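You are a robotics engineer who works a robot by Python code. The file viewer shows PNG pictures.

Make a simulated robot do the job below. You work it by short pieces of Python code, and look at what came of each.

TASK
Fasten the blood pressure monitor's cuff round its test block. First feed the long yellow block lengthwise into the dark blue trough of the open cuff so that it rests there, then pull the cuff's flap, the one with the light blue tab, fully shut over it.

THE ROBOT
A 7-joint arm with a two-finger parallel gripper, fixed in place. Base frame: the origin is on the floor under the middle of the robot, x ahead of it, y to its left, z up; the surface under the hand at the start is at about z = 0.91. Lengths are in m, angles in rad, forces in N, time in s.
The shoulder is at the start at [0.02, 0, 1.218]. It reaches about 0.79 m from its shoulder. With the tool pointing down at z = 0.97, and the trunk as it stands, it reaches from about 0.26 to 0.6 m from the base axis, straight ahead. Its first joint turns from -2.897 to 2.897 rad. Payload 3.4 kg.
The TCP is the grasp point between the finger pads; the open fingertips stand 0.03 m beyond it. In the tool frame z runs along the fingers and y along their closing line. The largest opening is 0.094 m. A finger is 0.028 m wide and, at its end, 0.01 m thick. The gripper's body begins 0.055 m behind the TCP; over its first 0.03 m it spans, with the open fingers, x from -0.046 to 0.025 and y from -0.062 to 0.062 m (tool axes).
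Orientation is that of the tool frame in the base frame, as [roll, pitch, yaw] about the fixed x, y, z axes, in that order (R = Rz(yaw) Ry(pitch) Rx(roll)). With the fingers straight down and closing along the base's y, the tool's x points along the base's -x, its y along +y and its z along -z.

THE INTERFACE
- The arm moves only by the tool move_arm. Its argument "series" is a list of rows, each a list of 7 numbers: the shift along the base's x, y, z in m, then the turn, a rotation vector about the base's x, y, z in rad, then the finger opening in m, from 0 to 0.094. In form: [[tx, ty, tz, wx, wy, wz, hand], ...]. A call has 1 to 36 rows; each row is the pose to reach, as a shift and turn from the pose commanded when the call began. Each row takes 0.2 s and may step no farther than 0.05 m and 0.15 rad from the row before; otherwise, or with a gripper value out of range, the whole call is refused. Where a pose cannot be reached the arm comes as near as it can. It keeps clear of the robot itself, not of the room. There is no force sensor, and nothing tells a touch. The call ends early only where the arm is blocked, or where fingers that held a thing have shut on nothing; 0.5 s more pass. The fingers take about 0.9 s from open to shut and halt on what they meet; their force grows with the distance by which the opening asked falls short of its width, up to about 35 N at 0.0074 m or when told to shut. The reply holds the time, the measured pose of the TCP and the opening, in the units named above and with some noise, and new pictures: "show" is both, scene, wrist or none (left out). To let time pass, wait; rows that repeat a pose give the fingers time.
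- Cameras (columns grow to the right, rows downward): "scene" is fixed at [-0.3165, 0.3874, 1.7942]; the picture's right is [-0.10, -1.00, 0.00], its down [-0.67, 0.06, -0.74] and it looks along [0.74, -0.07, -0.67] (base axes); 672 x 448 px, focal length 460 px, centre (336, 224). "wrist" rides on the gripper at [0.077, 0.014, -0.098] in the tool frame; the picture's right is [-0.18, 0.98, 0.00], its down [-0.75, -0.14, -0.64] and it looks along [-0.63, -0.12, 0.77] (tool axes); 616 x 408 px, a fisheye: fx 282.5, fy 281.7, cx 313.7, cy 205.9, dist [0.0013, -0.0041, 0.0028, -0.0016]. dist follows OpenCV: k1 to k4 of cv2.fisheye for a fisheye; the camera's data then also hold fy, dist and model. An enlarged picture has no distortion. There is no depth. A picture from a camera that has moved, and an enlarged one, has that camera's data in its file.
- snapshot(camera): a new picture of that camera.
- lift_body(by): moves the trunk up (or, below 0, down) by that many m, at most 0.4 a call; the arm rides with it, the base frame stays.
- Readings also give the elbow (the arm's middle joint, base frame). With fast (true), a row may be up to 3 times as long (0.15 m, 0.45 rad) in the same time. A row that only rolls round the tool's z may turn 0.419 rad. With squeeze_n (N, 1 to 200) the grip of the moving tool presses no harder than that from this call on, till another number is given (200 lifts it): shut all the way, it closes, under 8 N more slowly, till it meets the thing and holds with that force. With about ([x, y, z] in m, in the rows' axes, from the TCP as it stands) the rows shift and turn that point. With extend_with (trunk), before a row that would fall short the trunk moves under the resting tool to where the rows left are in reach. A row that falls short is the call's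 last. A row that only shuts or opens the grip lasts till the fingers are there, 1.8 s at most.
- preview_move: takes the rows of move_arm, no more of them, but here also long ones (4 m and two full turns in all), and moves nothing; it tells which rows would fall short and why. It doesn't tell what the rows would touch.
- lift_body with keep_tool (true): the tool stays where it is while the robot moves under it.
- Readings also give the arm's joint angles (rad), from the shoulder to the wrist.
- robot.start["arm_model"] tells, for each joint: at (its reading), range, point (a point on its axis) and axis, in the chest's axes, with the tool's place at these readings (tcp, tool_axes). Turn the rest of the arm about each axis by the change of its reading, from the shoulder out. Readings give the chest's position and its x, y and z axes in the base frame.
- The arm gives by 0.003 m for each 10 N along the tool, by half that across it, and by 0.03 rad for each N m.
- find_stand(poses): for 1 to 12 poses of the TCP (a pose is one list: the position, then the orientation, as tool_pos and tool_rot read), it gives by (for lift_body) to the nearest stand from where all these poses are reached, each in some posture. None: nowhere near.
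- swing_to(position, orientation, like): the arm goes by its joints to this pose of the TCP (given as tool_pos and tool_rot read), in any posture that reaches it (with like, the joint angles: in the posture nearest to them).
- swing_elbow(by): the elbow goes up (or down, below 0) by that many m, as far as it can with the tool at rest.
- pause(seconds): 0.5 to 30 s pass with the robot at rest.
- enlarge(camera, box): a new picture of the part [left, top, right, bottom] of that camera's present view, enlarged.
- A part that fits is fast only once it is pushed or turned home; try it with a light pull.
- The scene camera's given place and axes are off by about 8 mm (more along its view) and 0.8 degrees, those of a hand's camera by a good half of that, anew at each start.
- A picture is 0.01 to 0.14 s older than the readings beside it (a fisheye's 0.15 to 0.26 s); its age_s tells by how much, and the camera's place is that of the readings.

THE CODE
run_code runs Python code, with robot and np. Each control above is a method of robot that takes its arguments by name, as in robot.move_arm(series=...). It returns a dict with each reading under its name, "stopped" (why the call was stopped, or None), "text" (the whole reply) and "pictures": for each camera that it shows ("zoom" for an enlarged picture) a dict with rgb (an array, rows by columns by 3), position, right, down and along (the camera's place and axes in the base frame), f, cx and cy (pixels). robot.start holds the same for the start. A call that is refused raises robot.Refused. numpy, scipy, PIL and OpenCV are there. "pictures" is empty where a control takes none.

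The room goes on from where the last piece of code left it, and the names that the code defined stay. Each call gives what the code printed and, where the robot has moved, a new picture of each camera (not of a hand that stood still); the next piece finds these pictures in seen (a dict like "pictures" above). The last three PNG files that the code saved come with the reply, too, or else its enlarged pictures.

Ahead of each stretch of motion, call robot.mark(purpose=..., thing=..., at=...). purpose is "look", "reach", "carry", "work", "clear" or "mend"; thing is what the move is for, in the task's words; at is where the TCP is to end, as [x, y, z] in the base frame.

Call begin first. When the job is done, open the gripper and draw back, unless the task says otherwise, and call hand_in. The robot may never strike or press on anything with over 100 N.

Request:
begin()

```text
The code runs in /workdir/runs/start0.
clock: 0.0
tool_pos: [0.305, 0.1647, 1.3306]
tool_rot: [-3.14, -0.002, 3.141]
opening: 0.094
joint angles: [-0.459, 0.106, 0.089, 1.59, 0.075, 1.445, 0.475]
elbow: [0.0808, 0.0343, 1.531]
trunk travel left (down, up): [-0.337, 0.049]
chest position: [0.0009, 0.0027, 1.2164]
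chest axes: [[1.0, 0.0002, -0.0009], [-0.0002, 1.0, -0.0012], [0.0009, 0.0012, 1.0]]
at 0 s; pictures: scene, wrist
```

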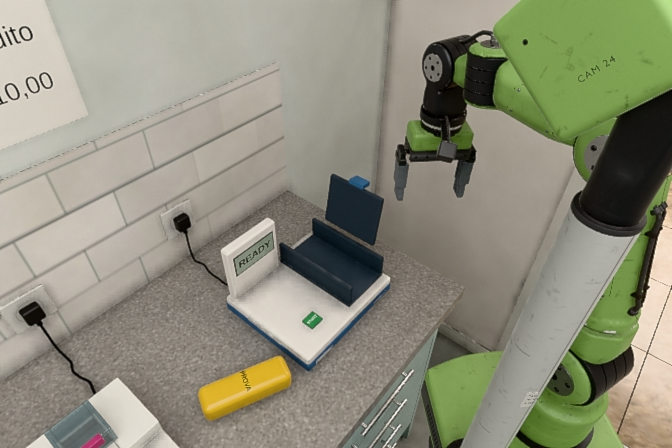

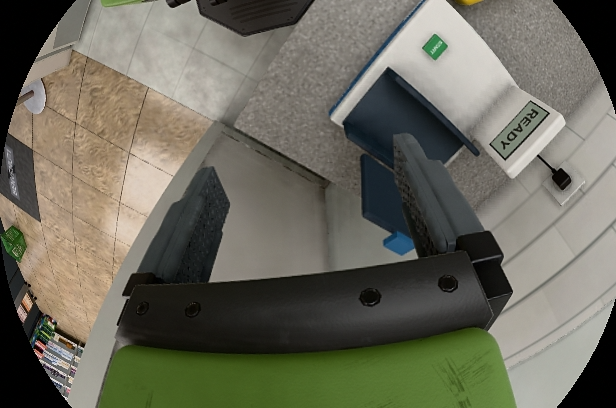

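```python
import json
print({k:(v if k!='pictures' else None) for k,v in robot.start.items()})
for c,p in robot.start['pictures'].items():
    print(c,{k:v for k,v in p.items() if k!='rgb'})
z1=robot.enlarge(camera='scene',box=[210,160,420,380])
z2=robot.enlarge(camera='scene',box=[180,335,320,435])
z3=robot.enlarge(camera='scene',box=[265,165,405,315])
for z in (z1,z2,z3):
    print({k:v for k,v in z['pictures']['zoom'].items() if k!='rgb'}, z['pictures']['zoom']['rgb'].shape)
```

```text
{'stopped': None, 'text': 'clock: 0.0\ntool_pos: [0.305, 0.1647, 1.3306]\ntool_rot: [-3.14, -0.002, 3.141]\nopening: 0.094\njoint angles: [-0.459, 0.106, 0.089, 1.59, 0.075, 1.445, 0.475]\nelbow: [0.0808, 0.0343, 1.531]\ntrunk travel left (down, up): [-0.337, 0.049]\nchest position: [0.0009, 0.0027, 1.2164]\nchest axes: [[1.0, 0.0002, -0.0009], [-0.0002, 1.0, -0.0012], [0.0009, 0.0012, 1.0]]', 'clock': 0.0, 'tool_pos': [0.305, 0.1647, 1.3306], 'tool_rot': [-3.14, -0.002, 3.141], 'opening': 0.094, 'joint angles': [-0.459, 0.106, 0.089, 1.59, 0.075, 1.445, 0.475], 'elbow': [0.0808, 0.0343, 1.531], 'trunk travel left (down, up)': [-0.337, 0.049], 'chest position': [0.0009, 0.0027, 1.2164], 'chest axes': [[1.0, 0.0002, -0.0009], [-0.0002, 1.0, -0.0012], [0.0009, 0.0012, 1.0]], 'pictures': None, 'arm_model': {'at': [-0.45902, 0.10716, 0.08954, 1.5893, 0.07453, 1.44513, 0.47403], 'range': [[-2.86234, 2.86234], [-1.46608, 2.05949], [-2.56563, 2.56563], [0.03491, 2.56563], [-1.46608, 1.46608], [-2.00713, 2.00713], [-3.00197, 3.00197]], 'point': [[0.019, -0.0013, -0.1535], [0.0189, -0.0015, 0.0008], [0.0281, 0.003, 0.0968], [0.0787, 0.0313, 0.3173], [0.2393, 0.1292, 0.3286], [0.3027, 0.1617, 0.3197], [0.3028, 0.1618, 0.2497]], 'axis': [[0.0009, 0.0012, -1.0], [-0.4431, 0.8965, 0.0007], [0.0949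, 0.0461, 0.9944], [-0.521, 0.8535, 0.0101], [-0.1106, -0.0558, -0.9923], [-0.4566, 0.8897, 0.0009], [0.0009, 0.0015, -1.0]], 'slides': [False, False, False, False, False, False, False], 'tcp': [0.3029, 0.162, 0.1147], 'tool_axes': [[-1.0, -0.0002, -0.0009], [-0.0002, 1.0, 0.0015], [0.0009, 0.0015, -1.0]]}}
scene {'position': array([-0.3165,  0.3874,  1.7942]), 'right': array([-0.0967, -0.9953,  0.    ]), 'down': array([-0.6674,  0.0648, -0.7418]), 'along': array([ 0.7384, -0.0717, -0.6706]), 'f': 459.9, 'cx': 336.0, 'cy': 224.0, 'age_s': 0.097}
wrist {'position': array([0.2275, 0.18  , 1.4291]), 'right': array([ 0.1833,  0.9831, -0.0017]), 'down': array([ 0.7539, -0.1395,  0.642 ]), 'along': array([ 0.6309, -0.119 , -0.7667]), 'f': 282.5, 'cx': 313.7, 'cy': 205.9, 'fy': 281.7, 'dist': array([ 0.0013, -0.0041,  0.0028, -0.0016]), 'model': 'fisheye', 'age_s': 0.21}
{'position': array([-0.3165,  0.3874,  1.7942]), 'right': array([-0.0967, -0.9953,  0.    ]), 'down': array([-0.6674,  0.0648, -0.7418]), 'along': array([ 0.7384, -0.0717, -0.6706]), 'f': 936.6, 'cx': 378.8, 'cy': 130.3, 'age_s': 0.097} (448, 672, 3)
{'position': array([-0.3165,  0.3874,  1.7942]), 'right': array([-0.0967, -0.9953,  0.    ]), 'down': array([-0.6674,  0.0648, -0.7418]), 'along': array([ 0.7384, -0.0717, -0.6706]), 'f': 2060.5, 'cx': 721.3, 'cy': -497.3, 'age_s': 0.097} (448, 672, 3)
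{'position': array([-0.3165,  0.3874,  1.7942]), 'right': array([-0.0967, -0.9953,  0.    ]), 'down': array([-0.6674,  0.0648, -0.7418]), 'along': array([ 0.7384, -0.0717, -0.6706]), 'f': 1373.6, 'cx': 339.0, 'cy': 176.2, 'age_s': 0.097} (448, 672, 3)
at 0 s; pictures: 002_zoom.png, 003_zoom.png, 004_zoom.png
```

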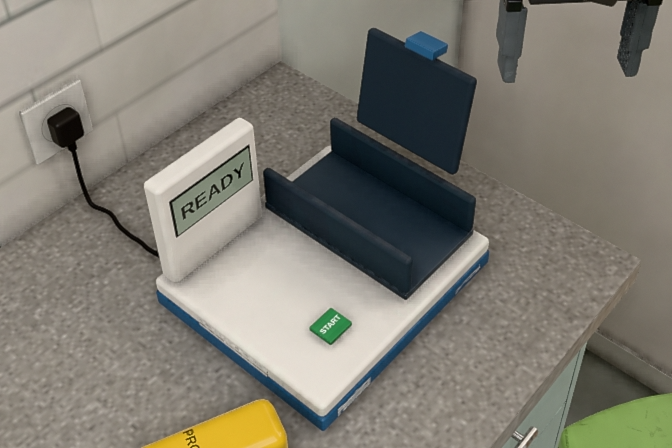

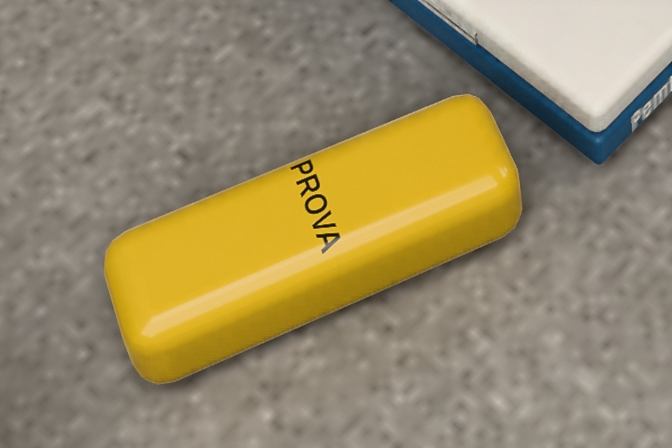

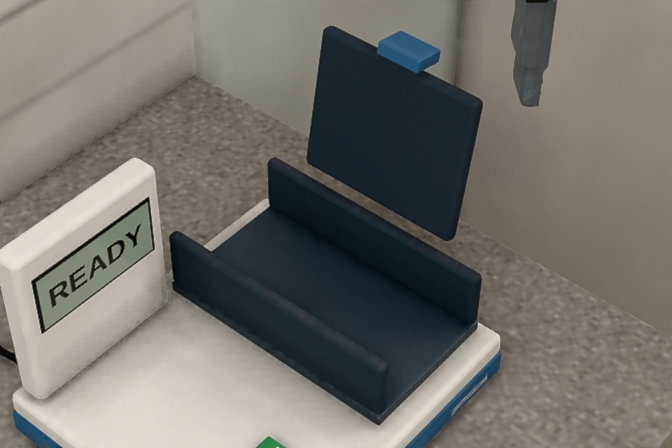

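```python
from PIL import Image
import cv2
Z={}
Z['s1']=z1['pictures']['zoom'];Z['s2']=z2['pictures']['zoom'];Z['s3']=z3['pictures']['zoom']
def zoom(name,cam,box):
    z=robot.enlarge(camera=cam,box=box)['pictures']['zoom']; Z[name]=z
    print(name,{k:v for k,v in z.items() if k!='rgb'},z['rgb'].shape)
    return z
zoom('w1','wrist',[310,0,580,200])
zoom('w2','wrist',[320,130,470,270])
zoom('s4','scene',[320,168,400,222])
```

```text
w1 {'position': array([0.2275, 0.18  , 1.4291]), 'right': array([ 0.1833,  0.9831, -0.0017]), 'down': array([ 0.7539, -0.1395,  0.642 ]), 'along': array([ 0.6309, -0.119 , -0.7667]), 'f': 285.1, 'cx': 4.4, 'cy': 611.3, 'age_s': 0.21} (616, 616, 3)
w2 {'position': array([0.2275, 0.18  , 1.4291]), 'right': array([ 0.1833,  0.9831, -0.0017]), 'down': array([ 0.7539, -0.1395,  0.642 ]), 'along': array([ 0.6309, -0.119 , -0.7667]), 'f': 1004.4, 'cx': -22.5, 'cy': 333.1, 'age_s': 0.21} (616, 616, 3)
s4 {'position': array([-0.3165,  0.3874,  1.7942]), 'right': array([-0.0967, -0.9953,  0.    ]), 'down': array([-0.6674,  0.0648, -0.7418]), 'along': array([ 0.7384, -0.0717, -0.6706]), 'f': 3815.7, 'cx': 136.9, 'cy': 464.6, 'age_s': 0.097} (448, 672, 3)
at 0 s; pictures: 005_zoom.png, 006_zoom.png, 007_zoom.png
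```

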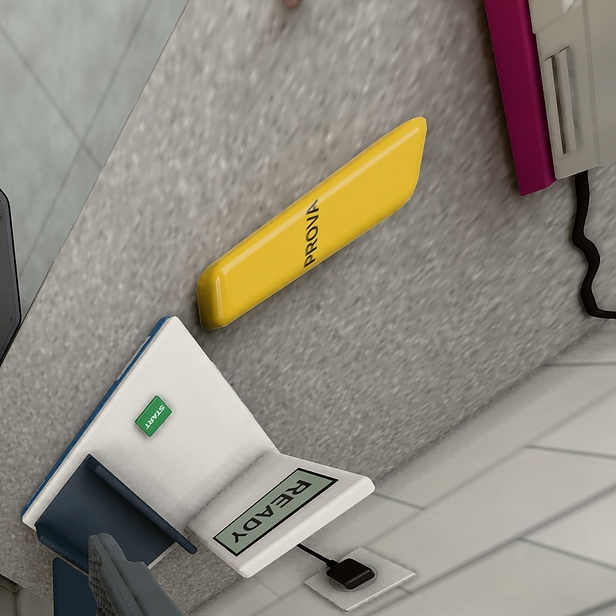

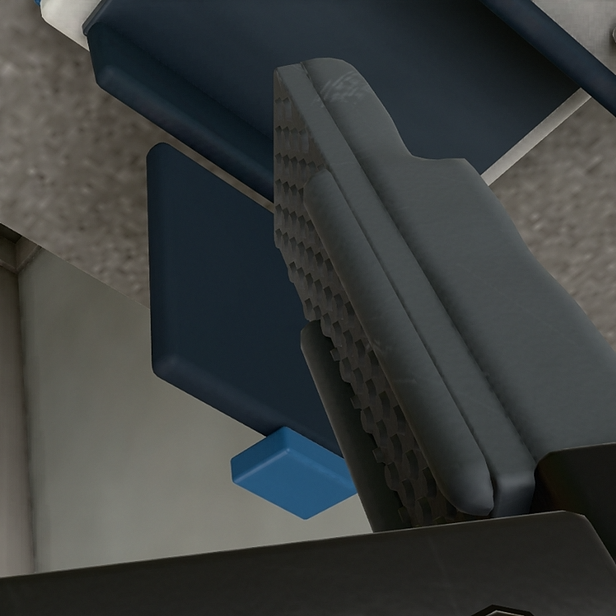

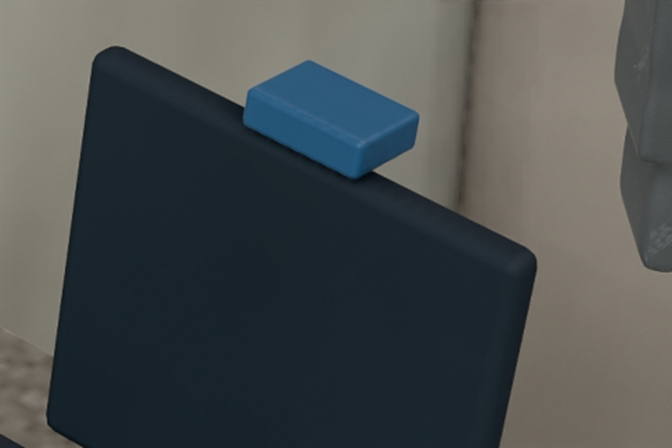

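```python
def ray(c,u,v):
    if c.get('model')=='fisheye':
        K=np.array([[c['f'],0,c['cx']],[0,c['fy'],c['cy']],[0,0,1.]])
        x,y=cv2.fisheye.undistortPoints(np.array([[[u,v]]],float),K,np.array(c['dist'],float))[0,0]
    else:
        x=(u-c['cx'])/c['f'];y=(v-c['cy'])/c['f']
    d=x*np.array(c['right'])+y*np.array(c['down'])+np.array(c['along'])
    return np.array(c['position'],float),d/np.linalg.norm(d)
def onz(c,u,v,z):
    o,d=ray(c,u,v);return o+d*(z-o[2])/d[2]
def tri(*obs):
    A=np.zeros((3,3));b=np.zeros(3);R=[ray(*o) for o in obs]
    for o,d in R:
        M=np.eye(3)-np.outer(d,d);A+=M;b+=M@o
    p=np.linalg.solve(A,b)
    return p,[round(float(np.linalg.norm(np.cross(p-o,d))),4) for o,d in R]
def proj(c,P):
    P=np.atleast_2d(P)-c['position']
    X=np.stack([P@c['right'],P@c['down'],P@c['along']],1)
    if c.get('model')=='fisheye':
        r=np.hypot(X[:,0],X[:,1]);th=np.arctan2(r,X[:,2]);k=c['dist']
        td=th*(1+k[0]*th**2+k[1]*th**4+k[2]*th**6+k[3]*th**8)
        return np.stack([c['cx']+c['f']*td*X[:,0]/r,c['cy']+c['fy']*td*X[:,1]/r],1)
    return np.stack([c['cx']+c['f']*X[:,0]/X[:,2],c['cy']+c['f']*X[:,1]/X[:,2]],1)
np.set_printoptions(precision=4,suppress=True)
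print('start btn',tri((Z['s1'],330,325),(Z['w1'],154,416)))
print('base corner bottom',tri((Z['s1'],324,430),(Z['w1'],163,318)))
print('base corner top',tri((Z['s1'],324,408),(Z['w1'],174,319)))
print('flap low near',tri((Z['s3'],449,239),(Z['w2'],160,145)))
print('flap top near',tri((Z['s3'],478,100),(Z['w2'],162,368)))
print('tab',tri((Z['s4'],360,143),(Z['w2'],288,448)))
print('tab2',tri((Z['s4'],419,114),(Z['w2'],233,481)))
print('wall far top near',tri((Z['s3'],478,275),(Z['w2'],100,78)))
print('O',tri((Z['s2'],315,206),(Z['w1'],311,232)))
zoom('w3','wrist',[320,50,430,150])
zoom('w4','wrist',[400,70,520,190])
zoom('w5','wrist',[440,0,560,40])
```

```text
start btn (array([0.3134, 0.381 , 0.9354]), [0.0004, 0.0004])
base corner bottom (array([0.2113, 0.3949, 0.8913]), [0.0003, 0.0003])
base corner top (array([0.2155, 0.3935, 0.9275]), [0.0007, 0.0007])
flap low near (array([0.4828, 0.2202, 0.9924]), [0.0026, 0.0026])
flap top near (array([0.5069, 0.201 , 1.1222]), [0.0044, 0.0044])
tab (array([0.5276, 0.2448, 1.1516]), [0.0065, 0.0065])
tab2 (array([0.5506, 0.2244, 1.1441]), [0.0073, 0.0073])
wall far top near (array([0.4525, 0.1978, 0.9762]), [0.0001, 0.0001])
O (array([0.1749, 0.5229, 0.9357]), [0.0011, 0.0011])
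w3 {'position': array([0.2275, 0.18  , 1.4291]), 'right': array([ 0.1833,  0.9831, -0.0017]), 'down': array([ 0.7539, -0.1395,  0.642 ]), 'along': array([ 0.6309, -0.119 , -0.7667]), 'f': 1310.5, 'cx': -29.8, 'cy': 873.3, 'age_s': 0.21} (616, 616, 3)
w4 {'position': array([0.2275, 0.18  , 1.4291]), 'right': array([ 0.1833,  0.9831, -0.0017]), 'down': array([ 0.7539, -0.1395,  0.642 ]), 'along': array([ 0.6309, -0.119 , -0.7667]), 'f': 898.7, 'cx': -283.9, 'cy': 631.2, 'age_s': 0.21} (616, 616, 3)
w5 {'position': array([0.2275, 0.18  , 1.4291]), 'right': array([ 0.1833,  0.9831, -0.0017]), 'down': array([ 0.7539, -0.1395,  0.642 ]), 'along': array([ 0.6309, -0.119 , -0.7667]), 'f': 386.8, 'cx': -213.6, 'cy': 829.2, 'age_s': 0.21} (616, 616, 3)
at 0 s; pictures: 008_zoom.png, 009_zoom.png, 010_zoom.png
```

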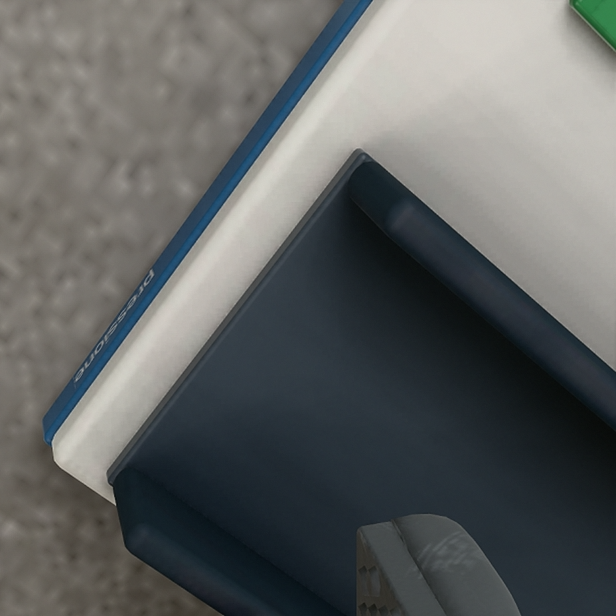

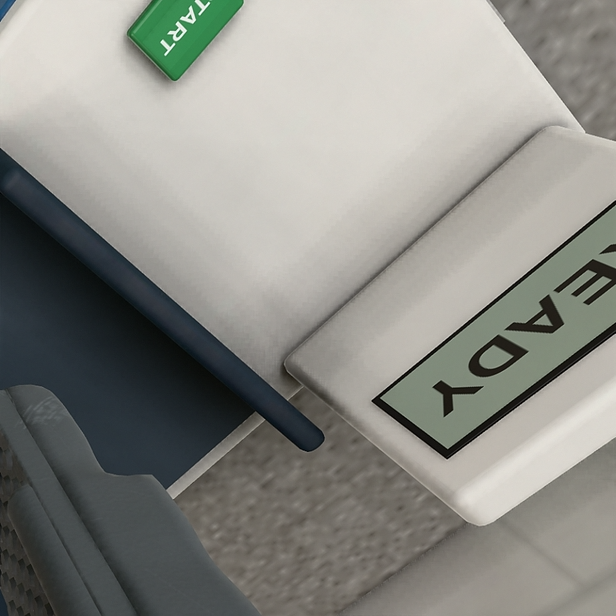

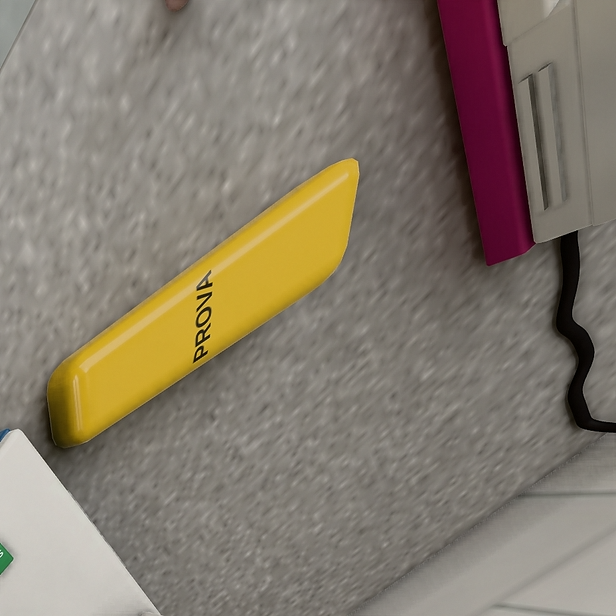

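```python
def save(name,fn,gain=1.0,gamma=1.0,scale=1):
    a=Z[name]['rgb'].astype(float)/255
    a=np.clip(a*gain,0,1)**gamma
    im=Image.fromarray((a*255).astype(np.uint8))
    if scale!=1: im=im.resize((int(im.width*scale),int(im.height*scale)),Image.BICUBIC)
    im.save(fn)
zoom('s5','scene',[305,238,405,312])
zoom('s6','scene',[240,205,345,275])
zoom('s7','scene',[380,120,500,205])
save('s5','a.png',1.3,0.6);save('s6','b.png',1.2,0.6);save('s7','c.png',1.2,0.7)
```

```text
s5 {'position': array([-0.3165,  0.3874,  1.7942]), 'right': array([-0.0967, -0.9953,  0.    ]), 'down': array([-0.6674,  0.0648, -0.7418]), 'along': array([ 0.7384, -0.0717, -0.6706]), 'f': 2784.4, 'cx': 221.0, 'cy': -84.8, 'age_s': 0.097} (448, 672, 3)
s6 {'position': array([-0.3165,  0.3874,  1.7942]), 'right': array([-0.0967, -0.9953,  0.    ]), 'down': array([-0.6674,  0.0648, -0.7418]), 'along': array([ 0.7384, -0.0717, -0.6706]), 'f': 2943.5, 'cx': 614.4, 'cy': 121.6, 'age_s': 0.097} (448, 672, 3)
s7 {'position': array([-0.3165,  0.3874,  1.7942]), 'right': array([-0.0967, -0.9953,  0.    ]), 'down': array([-0.6674,  0.0648, -0.7418]), 'along': array([ 0.7384, -0.0717, -0.6706]), 'f': 2424.1, 'cx': -212.1, 'cy': 548.1, 'age_s': 0.097} (448, 672, 3)
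at 0 s; pictures: a.png, b.png, c.png
```

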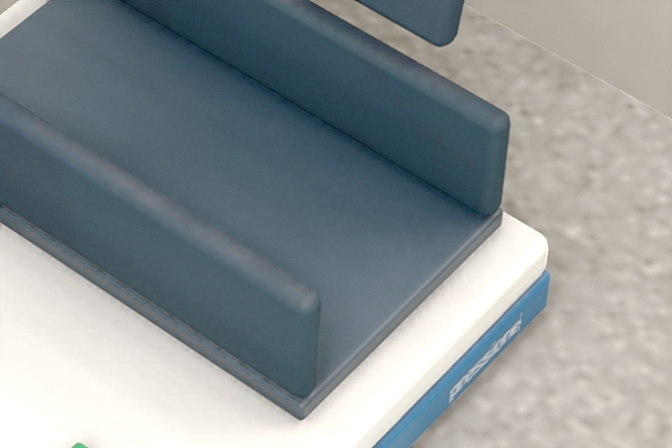

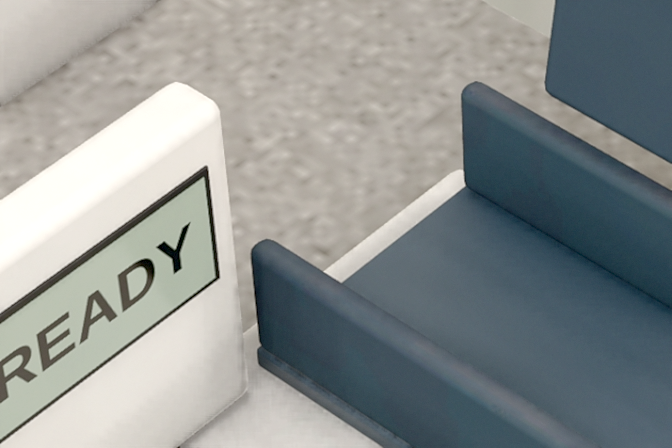

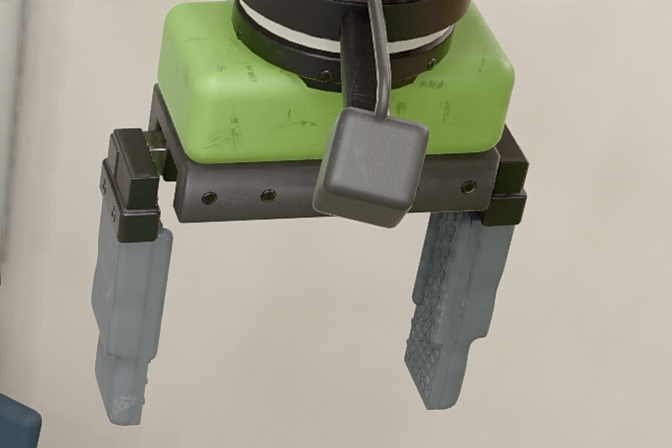

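```python
from scipy.spatial.transform import Rotation as Rot
def Rm(rpy): return Rot.from_euler('xyz',rpy).as_matrix()
p0=np.array(robot.start['tool_pos']);R0=Rm(robot.start['tool_rot'])
for sy in (1,-1):
  for x in (0.014,-0.014):
    P=p0+R0@np.array([x,sy*0.047,0.03]);P2=p0+R0@np.array([x,sy*0.057,0.03])
    print(sy,x,proj(Z['s7'],P),proj(Z['s7'],P2),proj(Z['w2'],P),proj(Z['w2'],P2),proj(robot.start['pictures']['wrist'],P))
print('cam',proj(Z['s7'],robot.start['pictures']['wrist']['position']))
C={
'floor near-left top':((Z['s5'],302,409),(Z['w3'],361,154)),
'floor near-right top':((Z['s5'],501,211),(Z['w3'],109,480)),
'wallL near top':((Z['s5'],307,298),(Z['w3'],402,213)),
'wallR near top':((Z['s5'],499,119),(Z['w3'],139,541)),
'wallL far top':((Z['s6'],264,246),(Z['w4'],313,440)),
'base right corner top':((Z['s5'],546,241),(Z['w3'],57,456)),
'screen low right':((Z['s6'],218,279),(Z['w4'],372,401)),
'screen up right':((Z['s6'],208,165),(Z['w4'],447,459)),
'screen up left':((Z['s1'],169,202),(Z['w1'],338,480)),
'screen low left':((Z['s1'],177,238),(Z['w1'],298,467)),
}
for k,v in C.items(): print(k,*tri(*v))
```

```text
1 0.014 [[143.3824 393.1893]] [[113.213  395.0607]] [[297.6541  41.866 ]] [[374.3522  28.7812]] [[398.7326 128.7675]]
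1 -0.014 [[126.2995 341.532 ]] [[ 96.8847 343.311 ]] [[294.1713 214.4492]] [[361.8686 204.234 ]] [[399.6222 173.7977]]
-1 0.014 [[424.3833 375.7592]] [[454.0041 373.9219]] [[-362.9579  154.567 ]] [[-427.3999  165.5609]] [[222.2358 158.0729]]
-1 -0.014 [[400.3353 324.9584]] [[429.2286 323.2109]] [[-294.6831  303.3045]] [[-352.6844  312.0566]] [[238.9558 197.741 ]]
cam [[351.6711 160.7918]]
floor near-left top [0.3485 0.2915 0.9302] [0.0002, 0.0002]
floor near-right top [0.454  0.1943 0.9164] [0.0001, 0.0001]
wallL near top [0.3524 0.2903 0.9915] [0.0001, 0.0001]
wallR near top [0.4535 0.2001 0.9742] [0.0011, 0.0011]
wallL far top [0.5054 0.4451 0.9991] [0.0034, 0.0034]
base right corner top [0.4452 0.1753 0.9049] [0.0005, 0.0005]
screen low right [0.4808 0.4623 1.0086] [0.0044, 0.0044]
screen up right [0.4777 0.4601 1.0708] [0.0048, 0.0048]
screen up left [0.3917 0.5442 1.0718] [0.0032, 0.0032]
screen low left [0.3919 0.5441 1.0131] [0.0026, 0.0026]
at 0 s; pictures: none, as the robot has not moved
```

```python
def tiles(cam,boxes):
    return [robot.enlarge(camera=cam,box=[int(x) for x in b])['pictures']['zoom'] for b in boxes]
sb=[[x,y,x+168,y+112] for x in (0,150,300) for y in (150,245,336)]
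V={}
V['S0']=dict(cam='scene',tiles=tiles('scene',sb),full=robot.start['pictures']['scene'])
wb=[[x,y,x+120,y+120] for x in (200,300,400,490) for y in (0,100)]
V['W0']=dict(cam='wrist',tiles=tiles('wrist',wb)+[Z['w1'],Z['w2'],Z['w3'],Z['w4']],full=robot.start['pictures']['wrist'],p=p0,R=R0)
def sample(view,P,corr=None):
    sh=P.shape[:2];Pf=P.reshape(-1,3)
    out=np.zeros(sh+(3,),np.uint8);best=np.zeros(sh)
    for t in view['tiles']:
        c=t if corr is None else corr(t,view['cam'])
        uv=proj(c,Pf).reshape(sh+(2,)).astype(np.float32)
        front=((Pf-c['position'])@c['along']).reshape(sh)>0
        h,w=t['rgb'].shape[:2]
        ok=front&(uv[...,0]>2)&(uv[...,0]<w-3)&(uv[...,1]>2)&(uv[...,1]<h-3)&(t['f']>best)
        im=cv2.remap(t['rgb'],uv[...,0]-0.5,uv[...,1]-0.5,cv2.INTER_LINEAR)
        ok&=im.sum(2)>3
        out[ok]=im[ok];best[ok]=t['f']
    return out
RES=0.001;X0,Y0=0.75,0.85
def grid(z,n=800):
    i,j=np.mgrid[0:n,0:n]
    return np.stack([X0-i*RES,Y0-j*RES,np.full(i.shape,z)],-1)
oS=sample(V['S0'],grid(0.895));oW=sample(V['W0'],grid(0.895))
Image.fromarray(np.hstack([oS,oW])).save('a.png')
```

```text
at 0 s; pictures: a.png
```

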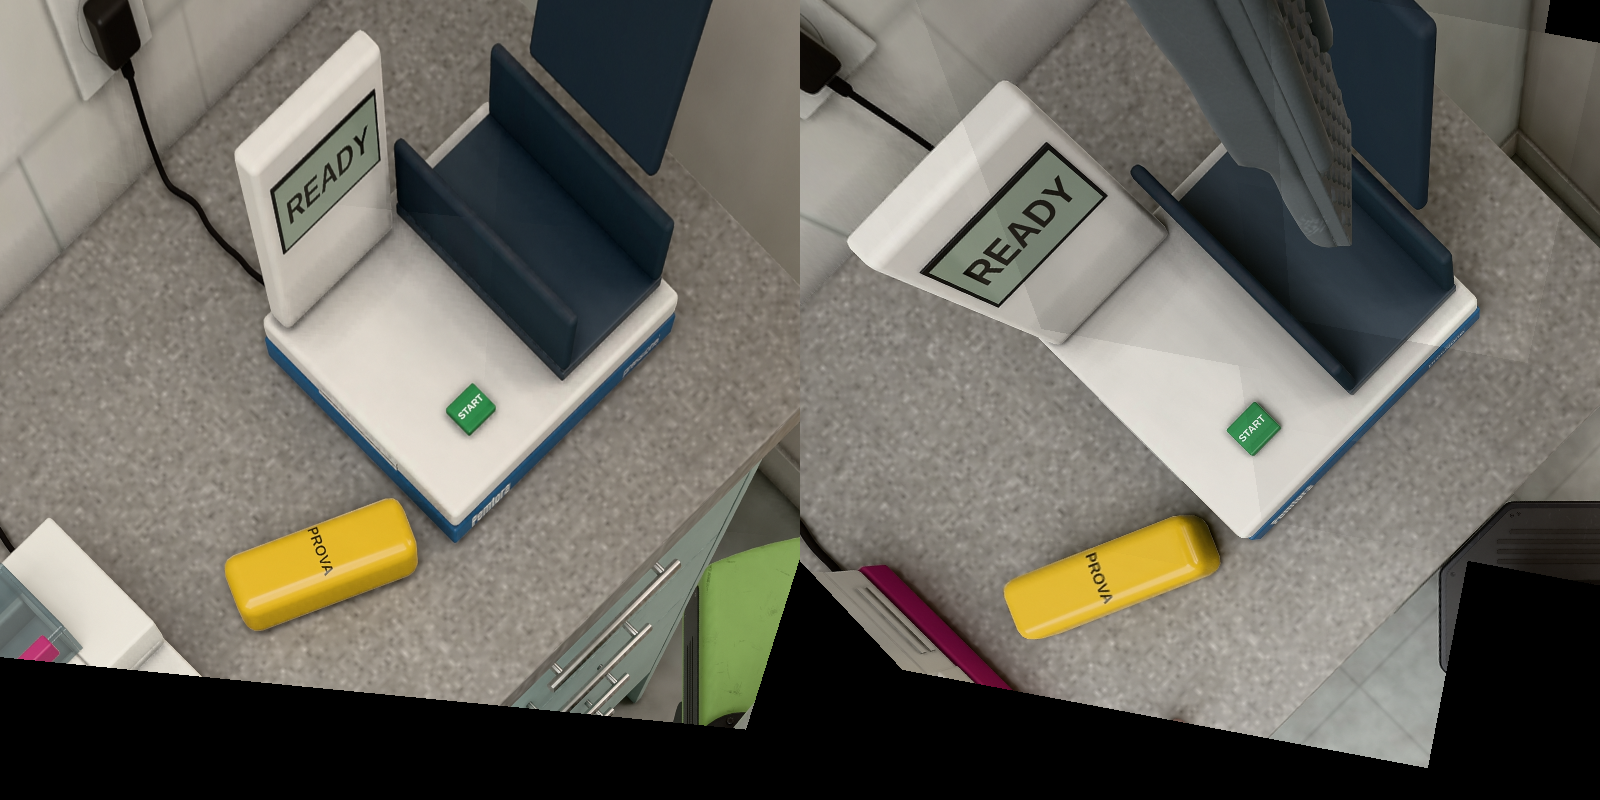

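```python
from scipy.optimize import least_squares
def hp(im):
    g=cv2.cvtColor(im,cv2.COLOR_RGB2GRAY).astype(np.float32)
    return cv2.GaussianBlur(g,(0,0),1.3)-cv2.GaussianBlur(g,(0,0),7)
def cmask(im):
    b=cv2.GaussianBlur(im,(0,0),2).astype(int)
    g=b.mean(2);sat=b.max(2)-b.min(2)
    return (g>70)&(g<175)&(sat<28)&(b[...,0]>=b[...,1])&(im.sum(2)>3)
def corrcam(t,cam,x,view=None):
    c=dict(t)
    A=np.stack([t['right'],t['down'],t['along']],1)
    U,_,Vt=np.linalg.svd(A);A=U@Vt
    e=x[0:6] if cam=='scene' else x[6:12]
    A2=A@Rot.from_rotvec(e[:3]).as_matrix()
    c['right'],c['down'],c['along']=A2.T
    c['position']=np.array(t['position'])+A@e[3:6]
    return c
def match(va,vb,z,x,h=20,s=18,thr=0.55,step=25):
    cf=lambda t,cam:corrcam(t,cam,x)
    G=grid(z);a=sample(V[va],G,cf);b=sample(V[vb],G,cf)
    A,B=hp(a),hp(b);ma,mb=cmask(a),cmask(b);out=[]
    for i in range(h+s,800-h-s,step):
        for j in range(h+s,800-h-s,step):
            if ma[i-h:i+h,j-h:j+h].mean()<0.995 or mb[i-h:i+h,j-h:j+h].mean()<0.995: continue
            T=A[i-h:i+h+1,j-h:j+h+1]
            if T.std()<1.5: continue
            r=cv2.matchTemplate(B[i-h-s:i+h+s+1,j-h-s:j+h+s+1],T,cv2.TM_CCOEFF_NORMED)
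            k,l=np.unravel_index(r.argmax(),r.shape)
            if r.max()<thr or not(0<k<2*s and 0<l<2*s): continue
            r2=r.copy();r2[max(0,k-5):k+6,max(0,l-5):l+6]=-1
            if r2.max()>r.max()-0.15: continue
            dk=0.5*(r[k-1,l]-r[k+1,l])/(r[k-1,l]-2*r[k,l]+r[k+1,l]);dl=0.5*(r[k,l-1]-r[k,l+1])/(r[k,l-1]-2*r[k,l]+r[k,l+1])
            Pa=G[i,j];Pb=Pa-np.array([k+dk-s,l+dl-s,0])*RES
            ta,tb=V[va]['tiles'][0],V[vb]['tiles'][0]
            ua=proj(cf(ta,V[va]['cam']),Pa)[0];ub=proj(cf(tb,V[vb]['cam']),Pb)[0]
            out.append(((ta,V[va]['cam'],*ua),(tb,V[vb]['cam'],*ub),Pa,Pb,r.max()))
    return out
x0=np.zeros(13);x0[12]=0.91
M=match('S0','W0',0.895,x0)
print(len(M))
for m in M[::6]: print(m[2],(m[3]-m[2])[:2],round(m[4],2))
def cam_of(t): return 'scene' if abs(t['position'][2]-1.7942)<1e-3 else 'wrist'
pts=[[(o[0],cam_of(o[0]),o[1],o[2]) for o in v] for k,v in C.items() if 'screen' in k or 'floor' in k]
pts+= [[(Z['s4'],'scene',360,143),(Z['w2'],'wrist',288,448)],[(Z['s4'],'scene',419,114),(Z['w2'],'wrist',233,481)],[(Z['s1'],'scene',330,325),(Z['w1'],'wrist',154,416)],[(Z['s2'],'scene',315,206),(Z['w1'],'wrist',311,232)]]
known=[]
def cray(o,x): return ray(corrcam(o[0],o[1],x),o[2],o[3])
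def ctri(obs,x): return tri(*[(corrcam(o[0],o[1],x),o[2],o[3]) for o in obs])
def resid(x):
    r=list(x[0:3]/0.008)+list(x[3:6]/np.array([.005,.005,.008]))+list(x[6:9]/0.005)+list(x[9:12]/0.003)+[(x[12]-0.91)/0.006]
    for m in M:
        P=[]
        for o in m[:2]:
            c,d=cray(o,x);P.append(c+d*(x[12]-c[2])/d[2])
        r+=list((P[0]-P[1])[:2]/0.001)
    for obs in pts:
        Rr=[cray(o,x) for o in obs]
        A=sum(np.eye(3)-np.outer(d,d) for c,d in Rr);b=sum((np.eye(3)-np.outer(d,d))@c for c,d in Rr);p=np.linalg.solve(A,b)
        for c,d in Rr: r+=list(np.cross(p-c,d)/0.0007)
    for o,P,s in known:
        c,d=cray(o,x);r+=list(np.cross(P-c,d)/s)
    return np.array(r)
sol=least_squares(resid,x0,loss='soft_l1',x_scale=0.005);X=sol.x
print(X,np.sqrt(np.mean(sol.fun**2)),np.sqrt(np.diag(np.linalg.inv(sol.jac.T@sol.jac))))
for k,v in C.items(): print(k,*ctri([(o[0],cam_of(o[0]),o[1],o[2]) for o in v],X))
for o in pts[-4:]: print(*ctri(o,X))
for sy in (1,-1):
  for x in (0.014,0.008):
    P=p0+R0@np.array([x,sy*0.047,0.03]);P2=p0+R0@np.array([x,sy*0.057,0.03])
    a=corrcam(Z['s7'],'scene',X);b=corrcam(Z['w2'],'wrist',X)
    print(sy,x,proj(a,P),proj(a,P2),proj(b,P),proj(b,P2))
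```

```text
154
[0.662 0.587 0.895] [0.0172 0.0012] 0.58
[0.412 0.787 0.895] [ 0.0066 -0.0018] 0.97
[0.387 0.762 0.895] [ 0.0067 -0.0021] 0.98
[0.387 0.162 0.895] [ 0.0169 -0.0113] 0.83
[0.362 0.712 0.895] [ 0.0069 -0.0028] 0.99
[0.362 0.162 0.895] [ 0.0158 -0.0114] 0.9
[0.337 0.737 0.895] [ 0.0062 -0.0032] 0.98
[0.337 0.587 0.895] [ 0.0087 -0.004 ] 0.68
[0.312 0.812 0.895] [ 0.0047 -0.0039] 0.99
[0.312 0.662 0.895] [ 0.007  -0.0039] 0.99
[0.312 0.212 0.895] [ 0.014  -0.0103] 0.97
[0.287 0.787 0.895] [ 0.0048 -0.0042] 0.98
[0.287 0.637 0.895] [ 0.007  -0.0044] 0.98
[0.287 0.237 0.895] [ 0.0128 -0.01  ] 0.98
[0.262 0.787 0.895] [ 0.0046 -0.0047] 0.97
[0.262 0.637 0.895] [ 0.0066 -0.0048] 0.98
[0.262 0.262 0.895] [ 0.0119 -0.0097] 0.97
[0.237 0.712 0.895] [ 0.0053 -0.005 ] 0.98
[0.237 0.312 0.895] [ 0.0107 -0.0088] 0.98
[0.212 0.712 0.895] [ 0.0051 -0.0054] 0.97
[0.212 0.262 0.895] [ 0.0109 -0.0099] 0.98
[0.187 0.337 0.895] [ 0.0096 -0.0087] 0.96
[0.162 0.362 0.895] [ 0.0087 -0.0086] 0.97
[0.137 0.412 0.895] [ 0.0079 -0.0081] 0.99
[0.112 0.487 0.895] [ 0.0068 -0.0077] 0.99
[0.087 0.462 0.895] [ 0.0071 -0.0082] 0.95
[ 0.0041  0.0052 -0.0128  0.0006 -0.0057  0.0013  0.0123  0.0008  0.0012
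  0.0001 -0.0012 -0.0003  0.9083] 0.23685764560497954 [0.0018 0.0036 0.0032 0.0034 0.0035 0.0063 0.002  0.0029 0.0037 0.0027
 0.0032 0.0027 0.0049]
floor near-left top [0.3331 0.2854 0.966 ] [0.0001, 0.0001]
floor near-right top [0.4238 0.1949 0.9675] [0.0002, 0.0002]
wallL near top [0.3376 0.2844 1.0236] [0.0008, 0.0008]
wallR near top [0.4233 0.2004 1.0215] [0.0001, 0.0001]
wallL far top [0.4871 0.4341 1.0226] [0.001, 0.001]
base right corner top [0.4154 0.1774 0.9575] [0.0, 0.0]
screen low right [0.4646 0.451  1.0304] [0.0002, 0.0002]
screen up right [0.4639 0.4501 1.088 ] [0.0002, 0.0002]
screen up left [0.3823 0.5328 1.0867] [0.0, 0.0]
screen low left [0.3809 0.5315 1.0315] [0.0002, 0.0002]
[0.5034 0.2423 1.1749] [0.0003, 0.0003]
[0.5229 0.2231 1.1696] [0.0001, 0.0001]
[0.3021 0.3714 0.9647] [0.0004, 0.0004]
[0.1705 0.5101 0.9579] [0.0008, 0.0008]
1 0.014 [[130.9285 424.7664]] [[100.7342 426.2603]] [[293.7023  64.4596]] [[369.8251  51.5103]]
1 0.008 [[127.3399 413.3208]] [[ 97.3113 414.7955]] [[293.1371 104.5386]] [[367.1955  92.2729]]
-1 0.014 [[411.9599 410.8618]] [[441.5628 409.3972]] [[-363.4601  176.2501]] [[-427.7104  187.1798]]
-1 0.008 [[406.8454 399.5947]] [[436.2891 398.1487]] [[-347.6183  210.6625]] [[-410.4009  221.0608]]
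at 0 s; pictures: none, as the robot has not moved
```

```python
zoom('w6','wrist',[160,140,260,240]);zoom('w7','wrist',[365,110,465,210])
save('w6','a.png',1.3,0.7);save('w7','b.png',1.3,0.7)
for n,sy in (('w6',-1),('w7',1)):
  for x in (0.014,-0.014):
    b=corrcam(Z[n],'wrist',X)
    print(n,x,proj(b,p0+R0@np.array([x,sy*0.047,0.03])),proj(b,p0+R0@np.array([x,sy*0.057,0.03])))
def ymask(im):
    h=cv2.cvtColor(im,cv2.COLOR_RGB2HSV)
    m=((h[...,0]>15)&(h[...,0]<35)&(h[...,1]>125)&(h[...,2]>50)).astype(np.uint8)
    cs,_=cv2.findContours(m,cv2.RETR_EXTERNAL,cv2.CHAIN_APPROX_NONE)
    return max(cs,key=cv2.contourArea)[:,0,:].astype(float)+0.5
sph=np.array([[np.cos(a)*np.cos(b),np.sin(a)*np.cos(b),np.sin(b)] for a in np.linspace(0,2*np.pi,32,endpoint=False) for b in np.linspace(-np.pi/2,np.pi/2,17)])
sg=np.array([[a,b,c] for a in(-1,1) for b in(-1,1) for c in(-1,1)])
def rbox(c,R,h,r): return (c+((sg*(np.array(h)-r))[:,None,:]+r*sph[None]).reshape(-1,3)@R.T)
dirs=np.array([[np.cos(a),np.sin(a)] for a in np.linspace(0,2*np.pi,120,endpoint=False)])
Rz=lambda a:Rot.from_euler('z',a).as_matrix()
def fitblock(obs,q0,zb):
    sup=[(ymask(c['rgb'])@dirs.T).max(0)+0.4 for c in obs]
    def f(q):
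        P=rbox(np.array([q[0],q[1],zb+q[5]/2]),Rz(q[2]),q[3:6]/2,q[6])
        return np.concatenate([((proj(c,P)@dirs.T).max(0)-s) for c,s in zip(obs,sup)])
    s=least_squares(f,q0,x_scale=0.01,loss='soft_l1');return s.x,np.sqrt(np.mean(s.fun**2))
qb,e=fitblock([corrcam(Z['s2'],'scene',X),corrcam(Z['w5'],'wrist',X)],np.array([.17,.51,1.92,.18,.06,.05,.012]),X[12]);print(qb,e,np.degrees(qb[2]))
```

```text
w6 {'position': array([0.2275, 0.18  , 1.4291]), 'right': array([ 0.1833,  0.9831, -0.0017]), 'down': array([ 0.7539, -0.1395,  0.642 ]), 'along': array([ 0.6309, -0.119 , -0.7667]), 'f': 1448.7, 'cx': 895.0, 'cy': 402.2, 'age_s': 0.21} (616, 616, 3)
w7 {'position': array([0.2275, 0.18  , 1.4291]), 'right': array([ 0.1833,  0.9831, -0.0017]), 'down': array([ 0.7539, -0.1395,  0.642 ]), 'along': array([ 0.6309, -0.119 , -0.7667]), 'f': 1405.9, 'cx': -258.1, 'cy': 574.3, 'age_s': 0.21} (616, 616, 3)
w6 0.014 [[403.215 175.967]] [[310.5433 191.7315]]
w6 -0.014 [[500.9233 388.2146]] [[417.3719 400.8342]]
w7 0.014 [[184.5013 198.273 ]] [[291.0536 180.1473]]
w7 -0.014 [[181.1402 436.6222]] [[275.4271 422.3811]]
[0.1711 0.5119 1.9398 0.1805 0.0599 0.0506 0.0145] 1.0885836511562097 111.14295856727071
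at 0 s; pictures: a.png, b.png
```

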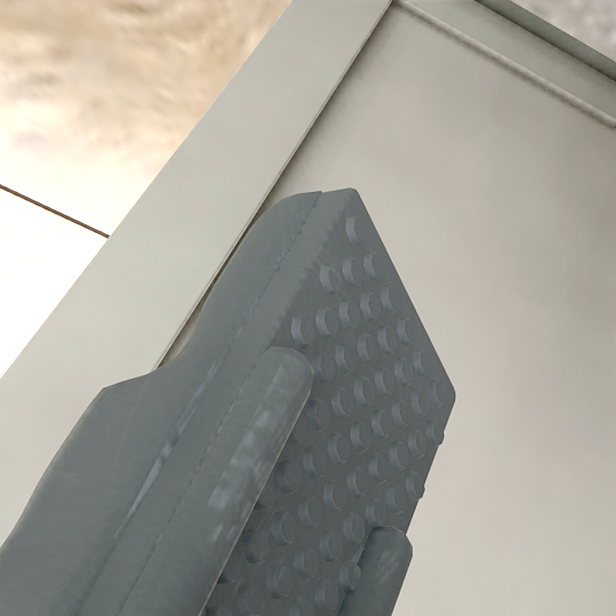

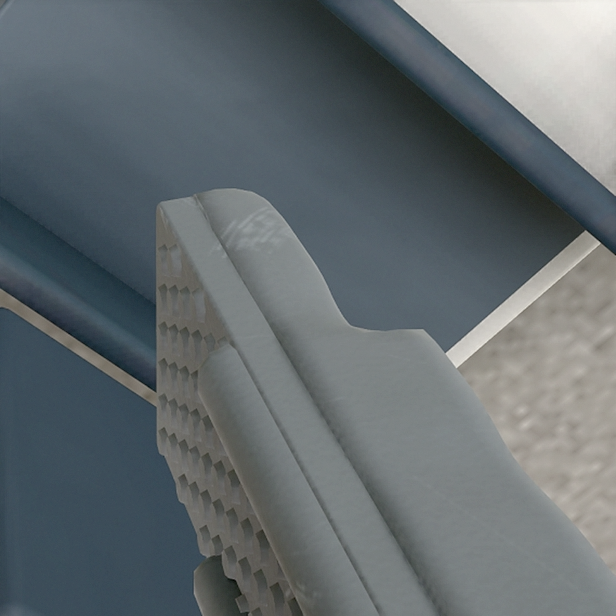

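```python
T=lambda x,y,z:p0+R0@np.array([x,y,z])
known=[((Z['w6'],'wrist',355,187),T(.014,-.048,.03),0.0007),((Z['w6'],'wrist',456,396),T(-.014,-.048,.03),0.0007),
((Z['w7'],'wrist',157,202),T(.014,.048,.03),0.0007),((Z['w7'],'wrist',157,447),T(-.014,.048,.03),0.0007),
((Z['s7'],'scene',139,424),T(.014,.048,.03),0.001),((Z['s7'],'scene',427,409),T(.014,-.048,.03),0.001),((Z['s7'],'scene',404,359),T(-.014,-.048,.03),0.001)]
sol=least_squares(resid,X,loss='soft_l1',x_scale=0.005);X=sol.x
print(X,np.sqrt(np.mean(sol.fun**2)),np.sqrt(np.diag(np.linalg.inv(sol.jac.T@sol.jac))),sol.fun[-21:])
PT={k:ctri([(o[0],cam_of(o[0]),o[1],o[2]) for o in v],X)[0] for k,v in C.items()}
for k in PT: print(k,PT[k])
for o in pts[-4:]: print(*ctri(o,X))
cc=lambda n:corrcam(Z[n],cam_of(Z[n]),X)
qb,e=fitblock([cc('s2'),cc('w5')],qb,X[12]);print(qb,e,np.degrees(qb[2]))
d=PT['floor near-left top']-PT['floor near-right top'];print(np.degrees(np.arctan2(d[1],d[0])),np.linalg.norm(d))
d=PT['wallL far top']-PT['wallL near top'];print(np.degrees(np.arctan2(d[1],d[0])),np.linalg.norm(d))
yawT=np.radians(45.0);RT=Rz(yawT)
near=(PT['floor near-left top']+PT['floor near-right top'])/2
cT=near+RT@np.array([0.11,0,0]);print(cT)
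loc=lambda P:RT.T@(P-cT)
for k in PT: print(k,loc(PT[k]))
def onplane(c,u,v,ax,val):
    o,d=ray(c,u,v);o=loc(o);d=RT.T@d;return o+d*(val-o[ax])/d[ax]
for n,a,b in [('flap low near',('s3',449,236),('w2',162,150)),('flap top near',('s4',524,261),('w2',166,366)),('tab',('s4',360,143),('w2',288,448)),('tab2',('s4',419,114),('w2',233,481)),('tab3',('s4',309,60),('w2',305,519)),('tab4',('s4',356,179),('w2',284,426)),('tab5',('s4',414,146),('w2',231,459))]:
    P,e=tri((cc(a[0]),*a[1:]),(cc(b[0]),*b[1:]));print(n,loc(P),e)
print('disp top', loc(tri((cc('s6'),215,106),(cc('w4'),470,505))[0]))
```

```text
[ 0.0038  0.0034 -0.0137 -0.0013 -0.0055  0.0033  0.0121  0.0022  0.0002
  0.0037 -0.0021  0.0001  0.9089] 0.24550322534756058 [0.0016 0.0031 0.0026 0.0027 0.0016 0.0052 0.0019 0.0025 0.003  0.0005
 0.0005 0.001  0.0037] [-0.0509 -0.242   0.1026 -0.0999  0.1706 -0.163  -0.0413  0.4243  0.0749
  0.0464 -0.5219 -0.0841  0.064   0.1005  0.0421 -0.0401 -0.2135  0.0683
 -0.0237  0.3219 -0.2065]
floor near-left top [0.333  0.2891 0.9664]
floor near-right top [0.4236 0.199  0.9679]
wallL near top [0.3374 0.2881 1.0238]
wallR near top [0.4231 0.2045 1.0218]
wallL far top [0.4864 0.4377 1.0229]
base right corner top [0.4152 0.1816 0.9579]
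screen low right [0.4639 0.4546 1.0306]
screen up right [0.4632 0.4536 1.0881]
screen up left [0.3816 0.5359 1.0868]
screen low left [0.3803 0.5346 1.0318]
[0.5029 0.2463 1.1747] [0.0004, 0.0004]
[0.5225 0.2272 1.1694] [0.0001, 0.0001]
[0.302  0.3748 0.9651] [0.0004, 0.0004]
[0.1704 0.5129 0.9583] [0.0008, 0.0008]
[0.171  0.5148 1.9415 0.1801 0.0597 0.0505 0.0145] 1.0938985182657393 111.23766303740622
135.1651889049426 0.12776579757731965
45.116867292807214 0.21117680590849813
[0.4561 0.3219 0.9671]
floor near-left top [-0.1102  0.0639 -0.0008]
floor near-right top [-0.1098 -0.0639  0.0008]
wallL near top [-0.1078  0.06    0.0567]
wallR near top [-0.1064 -0.0597  0.0547]
wallL far top [0.1034 0.0605 0.0557]
base right corner top [-0.1281 -0.0703 -0.0092]
screen low right [0.0993 0.0883 0.0635]
screen up right [0.0982 0.0881 0.1209]
screen up left [0.0987 0.204  0.1197]
screen low left [0.0969 0.204  0.0646]
flap low near [-0.0734 -0.0661  0.0738] [0.0004, 0.0004]
flap top near [-0.0734 -0.0895  0.1937] [0.0003, 0.0003]
tab [-0.0203 -0.0865  0.2076] [0.0004, 0.0004]
tab2 [-0.02   -0.1139  0.2022] [0.0001, 0.0001]
tab3 [ 0.0182 -0.1137  0.2025] [0.0001, 0.0001]
tab4 [-0.0204 -0.0853  0.1968] [0.0002, 0.0002]
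tab5 [-0.0206 -0.1117  0.1928] [0.0001, 0.0001]
disp top [0.1    0.0809 0.1444]
at 0 s; pictures: none, as the robot has not moved
```

```python
Rdown=np.diag([-1.,1,-1])
Rt=lambda yaw:Rz(yaw)@Rdown
cmd=dict(p=p0.copy(),R=R0.copy(),g=0.094)
def rows_for(poses):
    return [[*map(float,p-cmd['p']),*map(float,Rot.from_matrix(R@cmd['R'].T).as_rotvec()),float(g)] for p,R,g in poses]
def ease(n,k=0.3):
    t=(np.arange(n)+0.5)/n;v=np.minimum(1,np.minimum(t,1-t)/k);v=np.sin(v*np.pi/2);return np.cumsum(v)/v.sum()
def line(a,b,n,k=0.3):
    w=Rot.from_matrix(b[1]@a[1].T).as_rotvec()
    return [(a[0]+(b[0]-a[0])*s,Rot.from_rotvec(w*s).as_matrix()@a[1],a[2]+(b[2]-a[2])*s) for s in ease(n,k)]
cur=lambda:(cmd['p'].copy(),cmd['R'].copy(),cmd['g'])
def steps(poses):
    q=[cur()]+poses
    return max(np.linalg.norm(b[0]-a[0]) for a,b in zip(q,q[1:])),max(Rot.from_matrix(b[1]@a[1].T).magnitude() for a,b in zip(q,q[1:]))
def go(poses,**kw):
    global last
    r=robot.move_arm(series=rows_for(poses),**kw);last=r
    print(r['text'])
    if r['stopped'] is None:
        cmd['p'],cmd['R'],cmd['g']=poses[-1][0].copy(),poses[-1][1].copy(),poses[-1][2]
    else:
        cmd['p'],cmd['R']=np.array(r['tool_pos']),Rm(r['tool_rot'])
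    print('err',np.array(r['tool_pos'])-poses[-1][0],Rot.from_matrix(Rm(r['tool_rot'])@poses[-1][1].T).as_rotvec())
    return r
pg=np.array([qb[0],qb[1],X[12]+0.046])
pre=(pg+[0,0,0.09],Rt(qb[2]),0.094)
P=line(cur(),pre,17,0.22);print(steps(P))
W=lambda u,v,z:cT+RT@np.array([u,v,z])
chk=[pre,(pg,pre[1],0.094),(pg+[0,0,.1],pre[1],.06),(W(-0.22,0,0.06),Rt(yawT),.06),(W(-0.1,0,0.055),Rt(yawT),.06),(W(0,0,0.046),Rt(yawT),.06),(W(0,0,0.26),Rt(yawT),.06)]
pv=robot.preview_move(series=rows_for(chk));print(pv['text'])
pv=robot.preview_move(series=rows_for(P));print(pv['text'])
```

```text
(np.float64(0.03291445038975101), 0.13561937745460856)
every row is in reach
every row is in reach
at 0 s; pictures: scene, wrist
```

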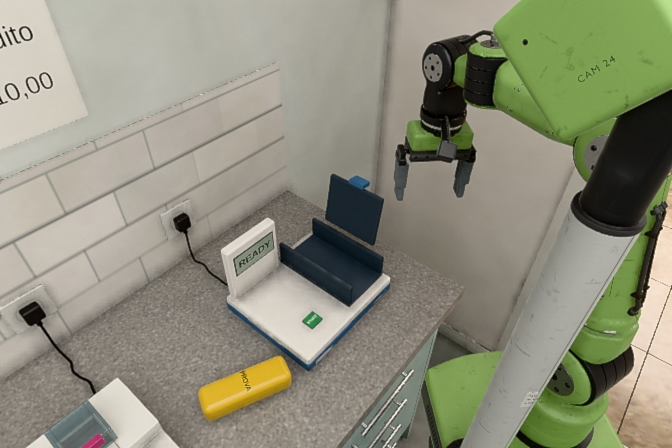

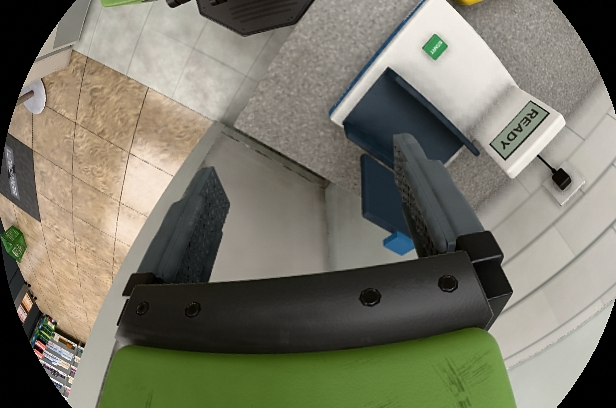

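```python
robot.mark(purpose='reach',thing='long yellow block',at=[float(v) for v in pg])
r=go(P)
```

```text
clock: 4.5
tool_pos: [0.1694, 0.5129, 1.0468]
tool_rot: [3.136, 0.004, -1.198]
opening: 0.094
joint angles: [-1.274, 1.03, 0.031, 1.075, 0.04, 1.037, -0.688]
elbow: [0.1055, 0.2802, 1.3522]
joints allow a turn about the tool's z of: [4.712, -3.491]
trunk travel left (down, up): [-0.337, 0.049]
chest position: [0.0009, 0.0022, 1.2165]
chest axes: [[1.0, 0.0, -0.0007], [0.0, 1.0, -0.0026], [0.0007, 0.0026, 1.0]]
err [-0.0016 -0.0019  0.0019] [0.0017 0.0067 0.0021]
at 5 s; pictures: scene, wrist
```

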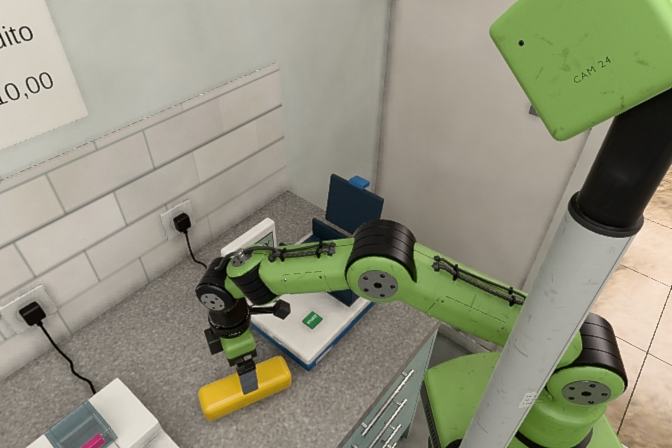

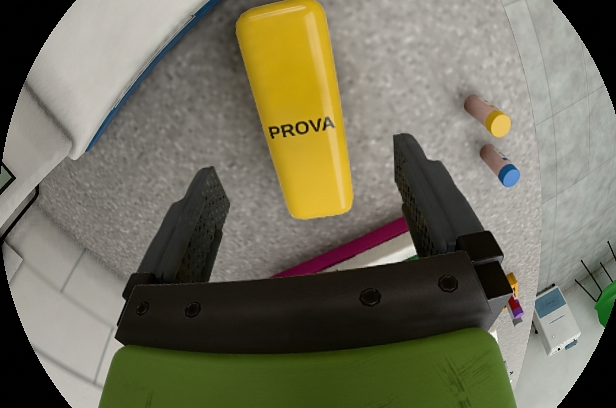

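```python
def grabw(name,extra=[]):
    wb=[[x,y,x+150,y+150] for x in (40,170,300,430) for y in (0,130)]
    s=robot.snapshot(camera='wrist')
    V[name]=dict(cam='wrist',tiles=tiles('wrist',wb+extra),full=s['pictures']['wrist'])
    return s
s=grabw('W1',[[190,0,420,230]]);print(s['text'])
print([t['position'] for t in V['W1']['tiles'][:3]],seen['wrist']['position'])
M1=match('S0','W1',X[12],X);M2=match('W0','W1',X[12],X);print(len(M1),len(M2))
for m in M1[::8]: print(m[2],(m[3]-m[2])[:2],round(m[4],2))
M=M+M1+M2
sol=least_squares(resid,X,loss='soft_l1',x_scale=0.005);X=sol.x
print(X,np.sqrt(np.mean(sol.fun**2)),np.sqrt(np.diag(np.linalg.inv(sol.jac.T@sol.jac))),sol.fun[-21:])
PT={k:ctri([(o[0],cam_of(o[0]),o[1],o[2]) for o in v],X)[0] for k,v in C.items()}
for k in PT: print(k,PT[k],loc(PT[k]))
Z['w8']=V['W1']['tiles'][-1]
qb2,e=fitblock([cc('s2'),cc('w5'),cc('w8')],qb,X[12]);print(qb2,e,np.degrees(qb2[2]))
save('w8','a.png')
```

```text
taken
[array([0.1853, 0.437 , 1.1441]), array([0.1853, 0.437 , 1.1441]), array([0.1853, 0.437 , 1.1441])] [0.1853 0.437  1.1441]
75 51
[0.537  0.712  0.9089] [0.0081 0.004 ] 0.88
[0.487  0.712  0.9089] [0.0061 0.0031] 0.99
[0.462  0.662  0.9089] [0.0058 0.0025] 0.97
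[0.437  0.637  0.9089] [0.0054 0.0022] 0.98
[0.387  0.712  0.9089] [0.0048 0.003 ] 0.99
[0.362  0.612  0.9089] [0.0043 0.0019] 0.98
[0.312  0.562  0.9089] [0.0036 0.0015] 0.93
[0.212  0.712  0.9089] [0.003  0.0029] 0.98
[0.112  0.462  0.9089] [0.0016 0.0007] 0.97
[0.087  0.412  0.9089] [0.0013 0.0001] 0.93
[ 0.0045  0.0081 -0.0091 -0.0047 -0.006   0.0074  0.0133 -0.0013  0.0055
  0.0044 -0.002   0.0001  0.9126] 0.8551079431284089 [0.0012 0.0017 0.001  0.0014 0.0012 0.0009 0.0009 0.0012 0.0011 0.0003
 0.0004 0.0006 0.001 ] [ 0.3135  0.1139  0.0971  0.0654  0.5259 -0.2337  0.3644 -0.0082  0.1817
  0.1995 -0.9089 -0.0563  0.0459 -0.2589  0.1493  0.174  -0.1679  0.3045
  0.0748  0.413  -0.135 ]
floor near-left top [0.3328 0.2888 0.9695] [-0.1106  0.0638  0.0024]
floor near-right top [0.422  0.1987 0.9713] [-0.1112 -0.063   0.0042]
wallL near top [0.3372 0.2877 1.0265] [-0.1082  0.0599  0.0594]
wallR near top [0.4216 0.2041 1.0247] [-0.1077 -0.0589  0.0576]
wallL far top [0.4863 0.4354 1.0256] [0.1016 0.059  0.0585]
base right corner top [0.4136 0.1814 0.9614] [-0.1294 -0.0692 -0.0057]
screen low right [0.464  0.4524 1.0333] [0.0979 0.0867 0.0661]
screen up right [0.4634 0.4514 1.0903] [0.0968 0.0864 0.1231]
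screen up left [0.3829 0.5338 1.089 ] [0.0981 0.2016 0.1219]
screen low left [0.3815 0.5325 1.0344] [0.0962 0.2017 0.0673]
[0.1733 0.5143 1.935  0.1782 0.0591 0.0496 0.0138] 0.9783799862764941 110.86682213459453
at 5 s; pictures: a.png
```

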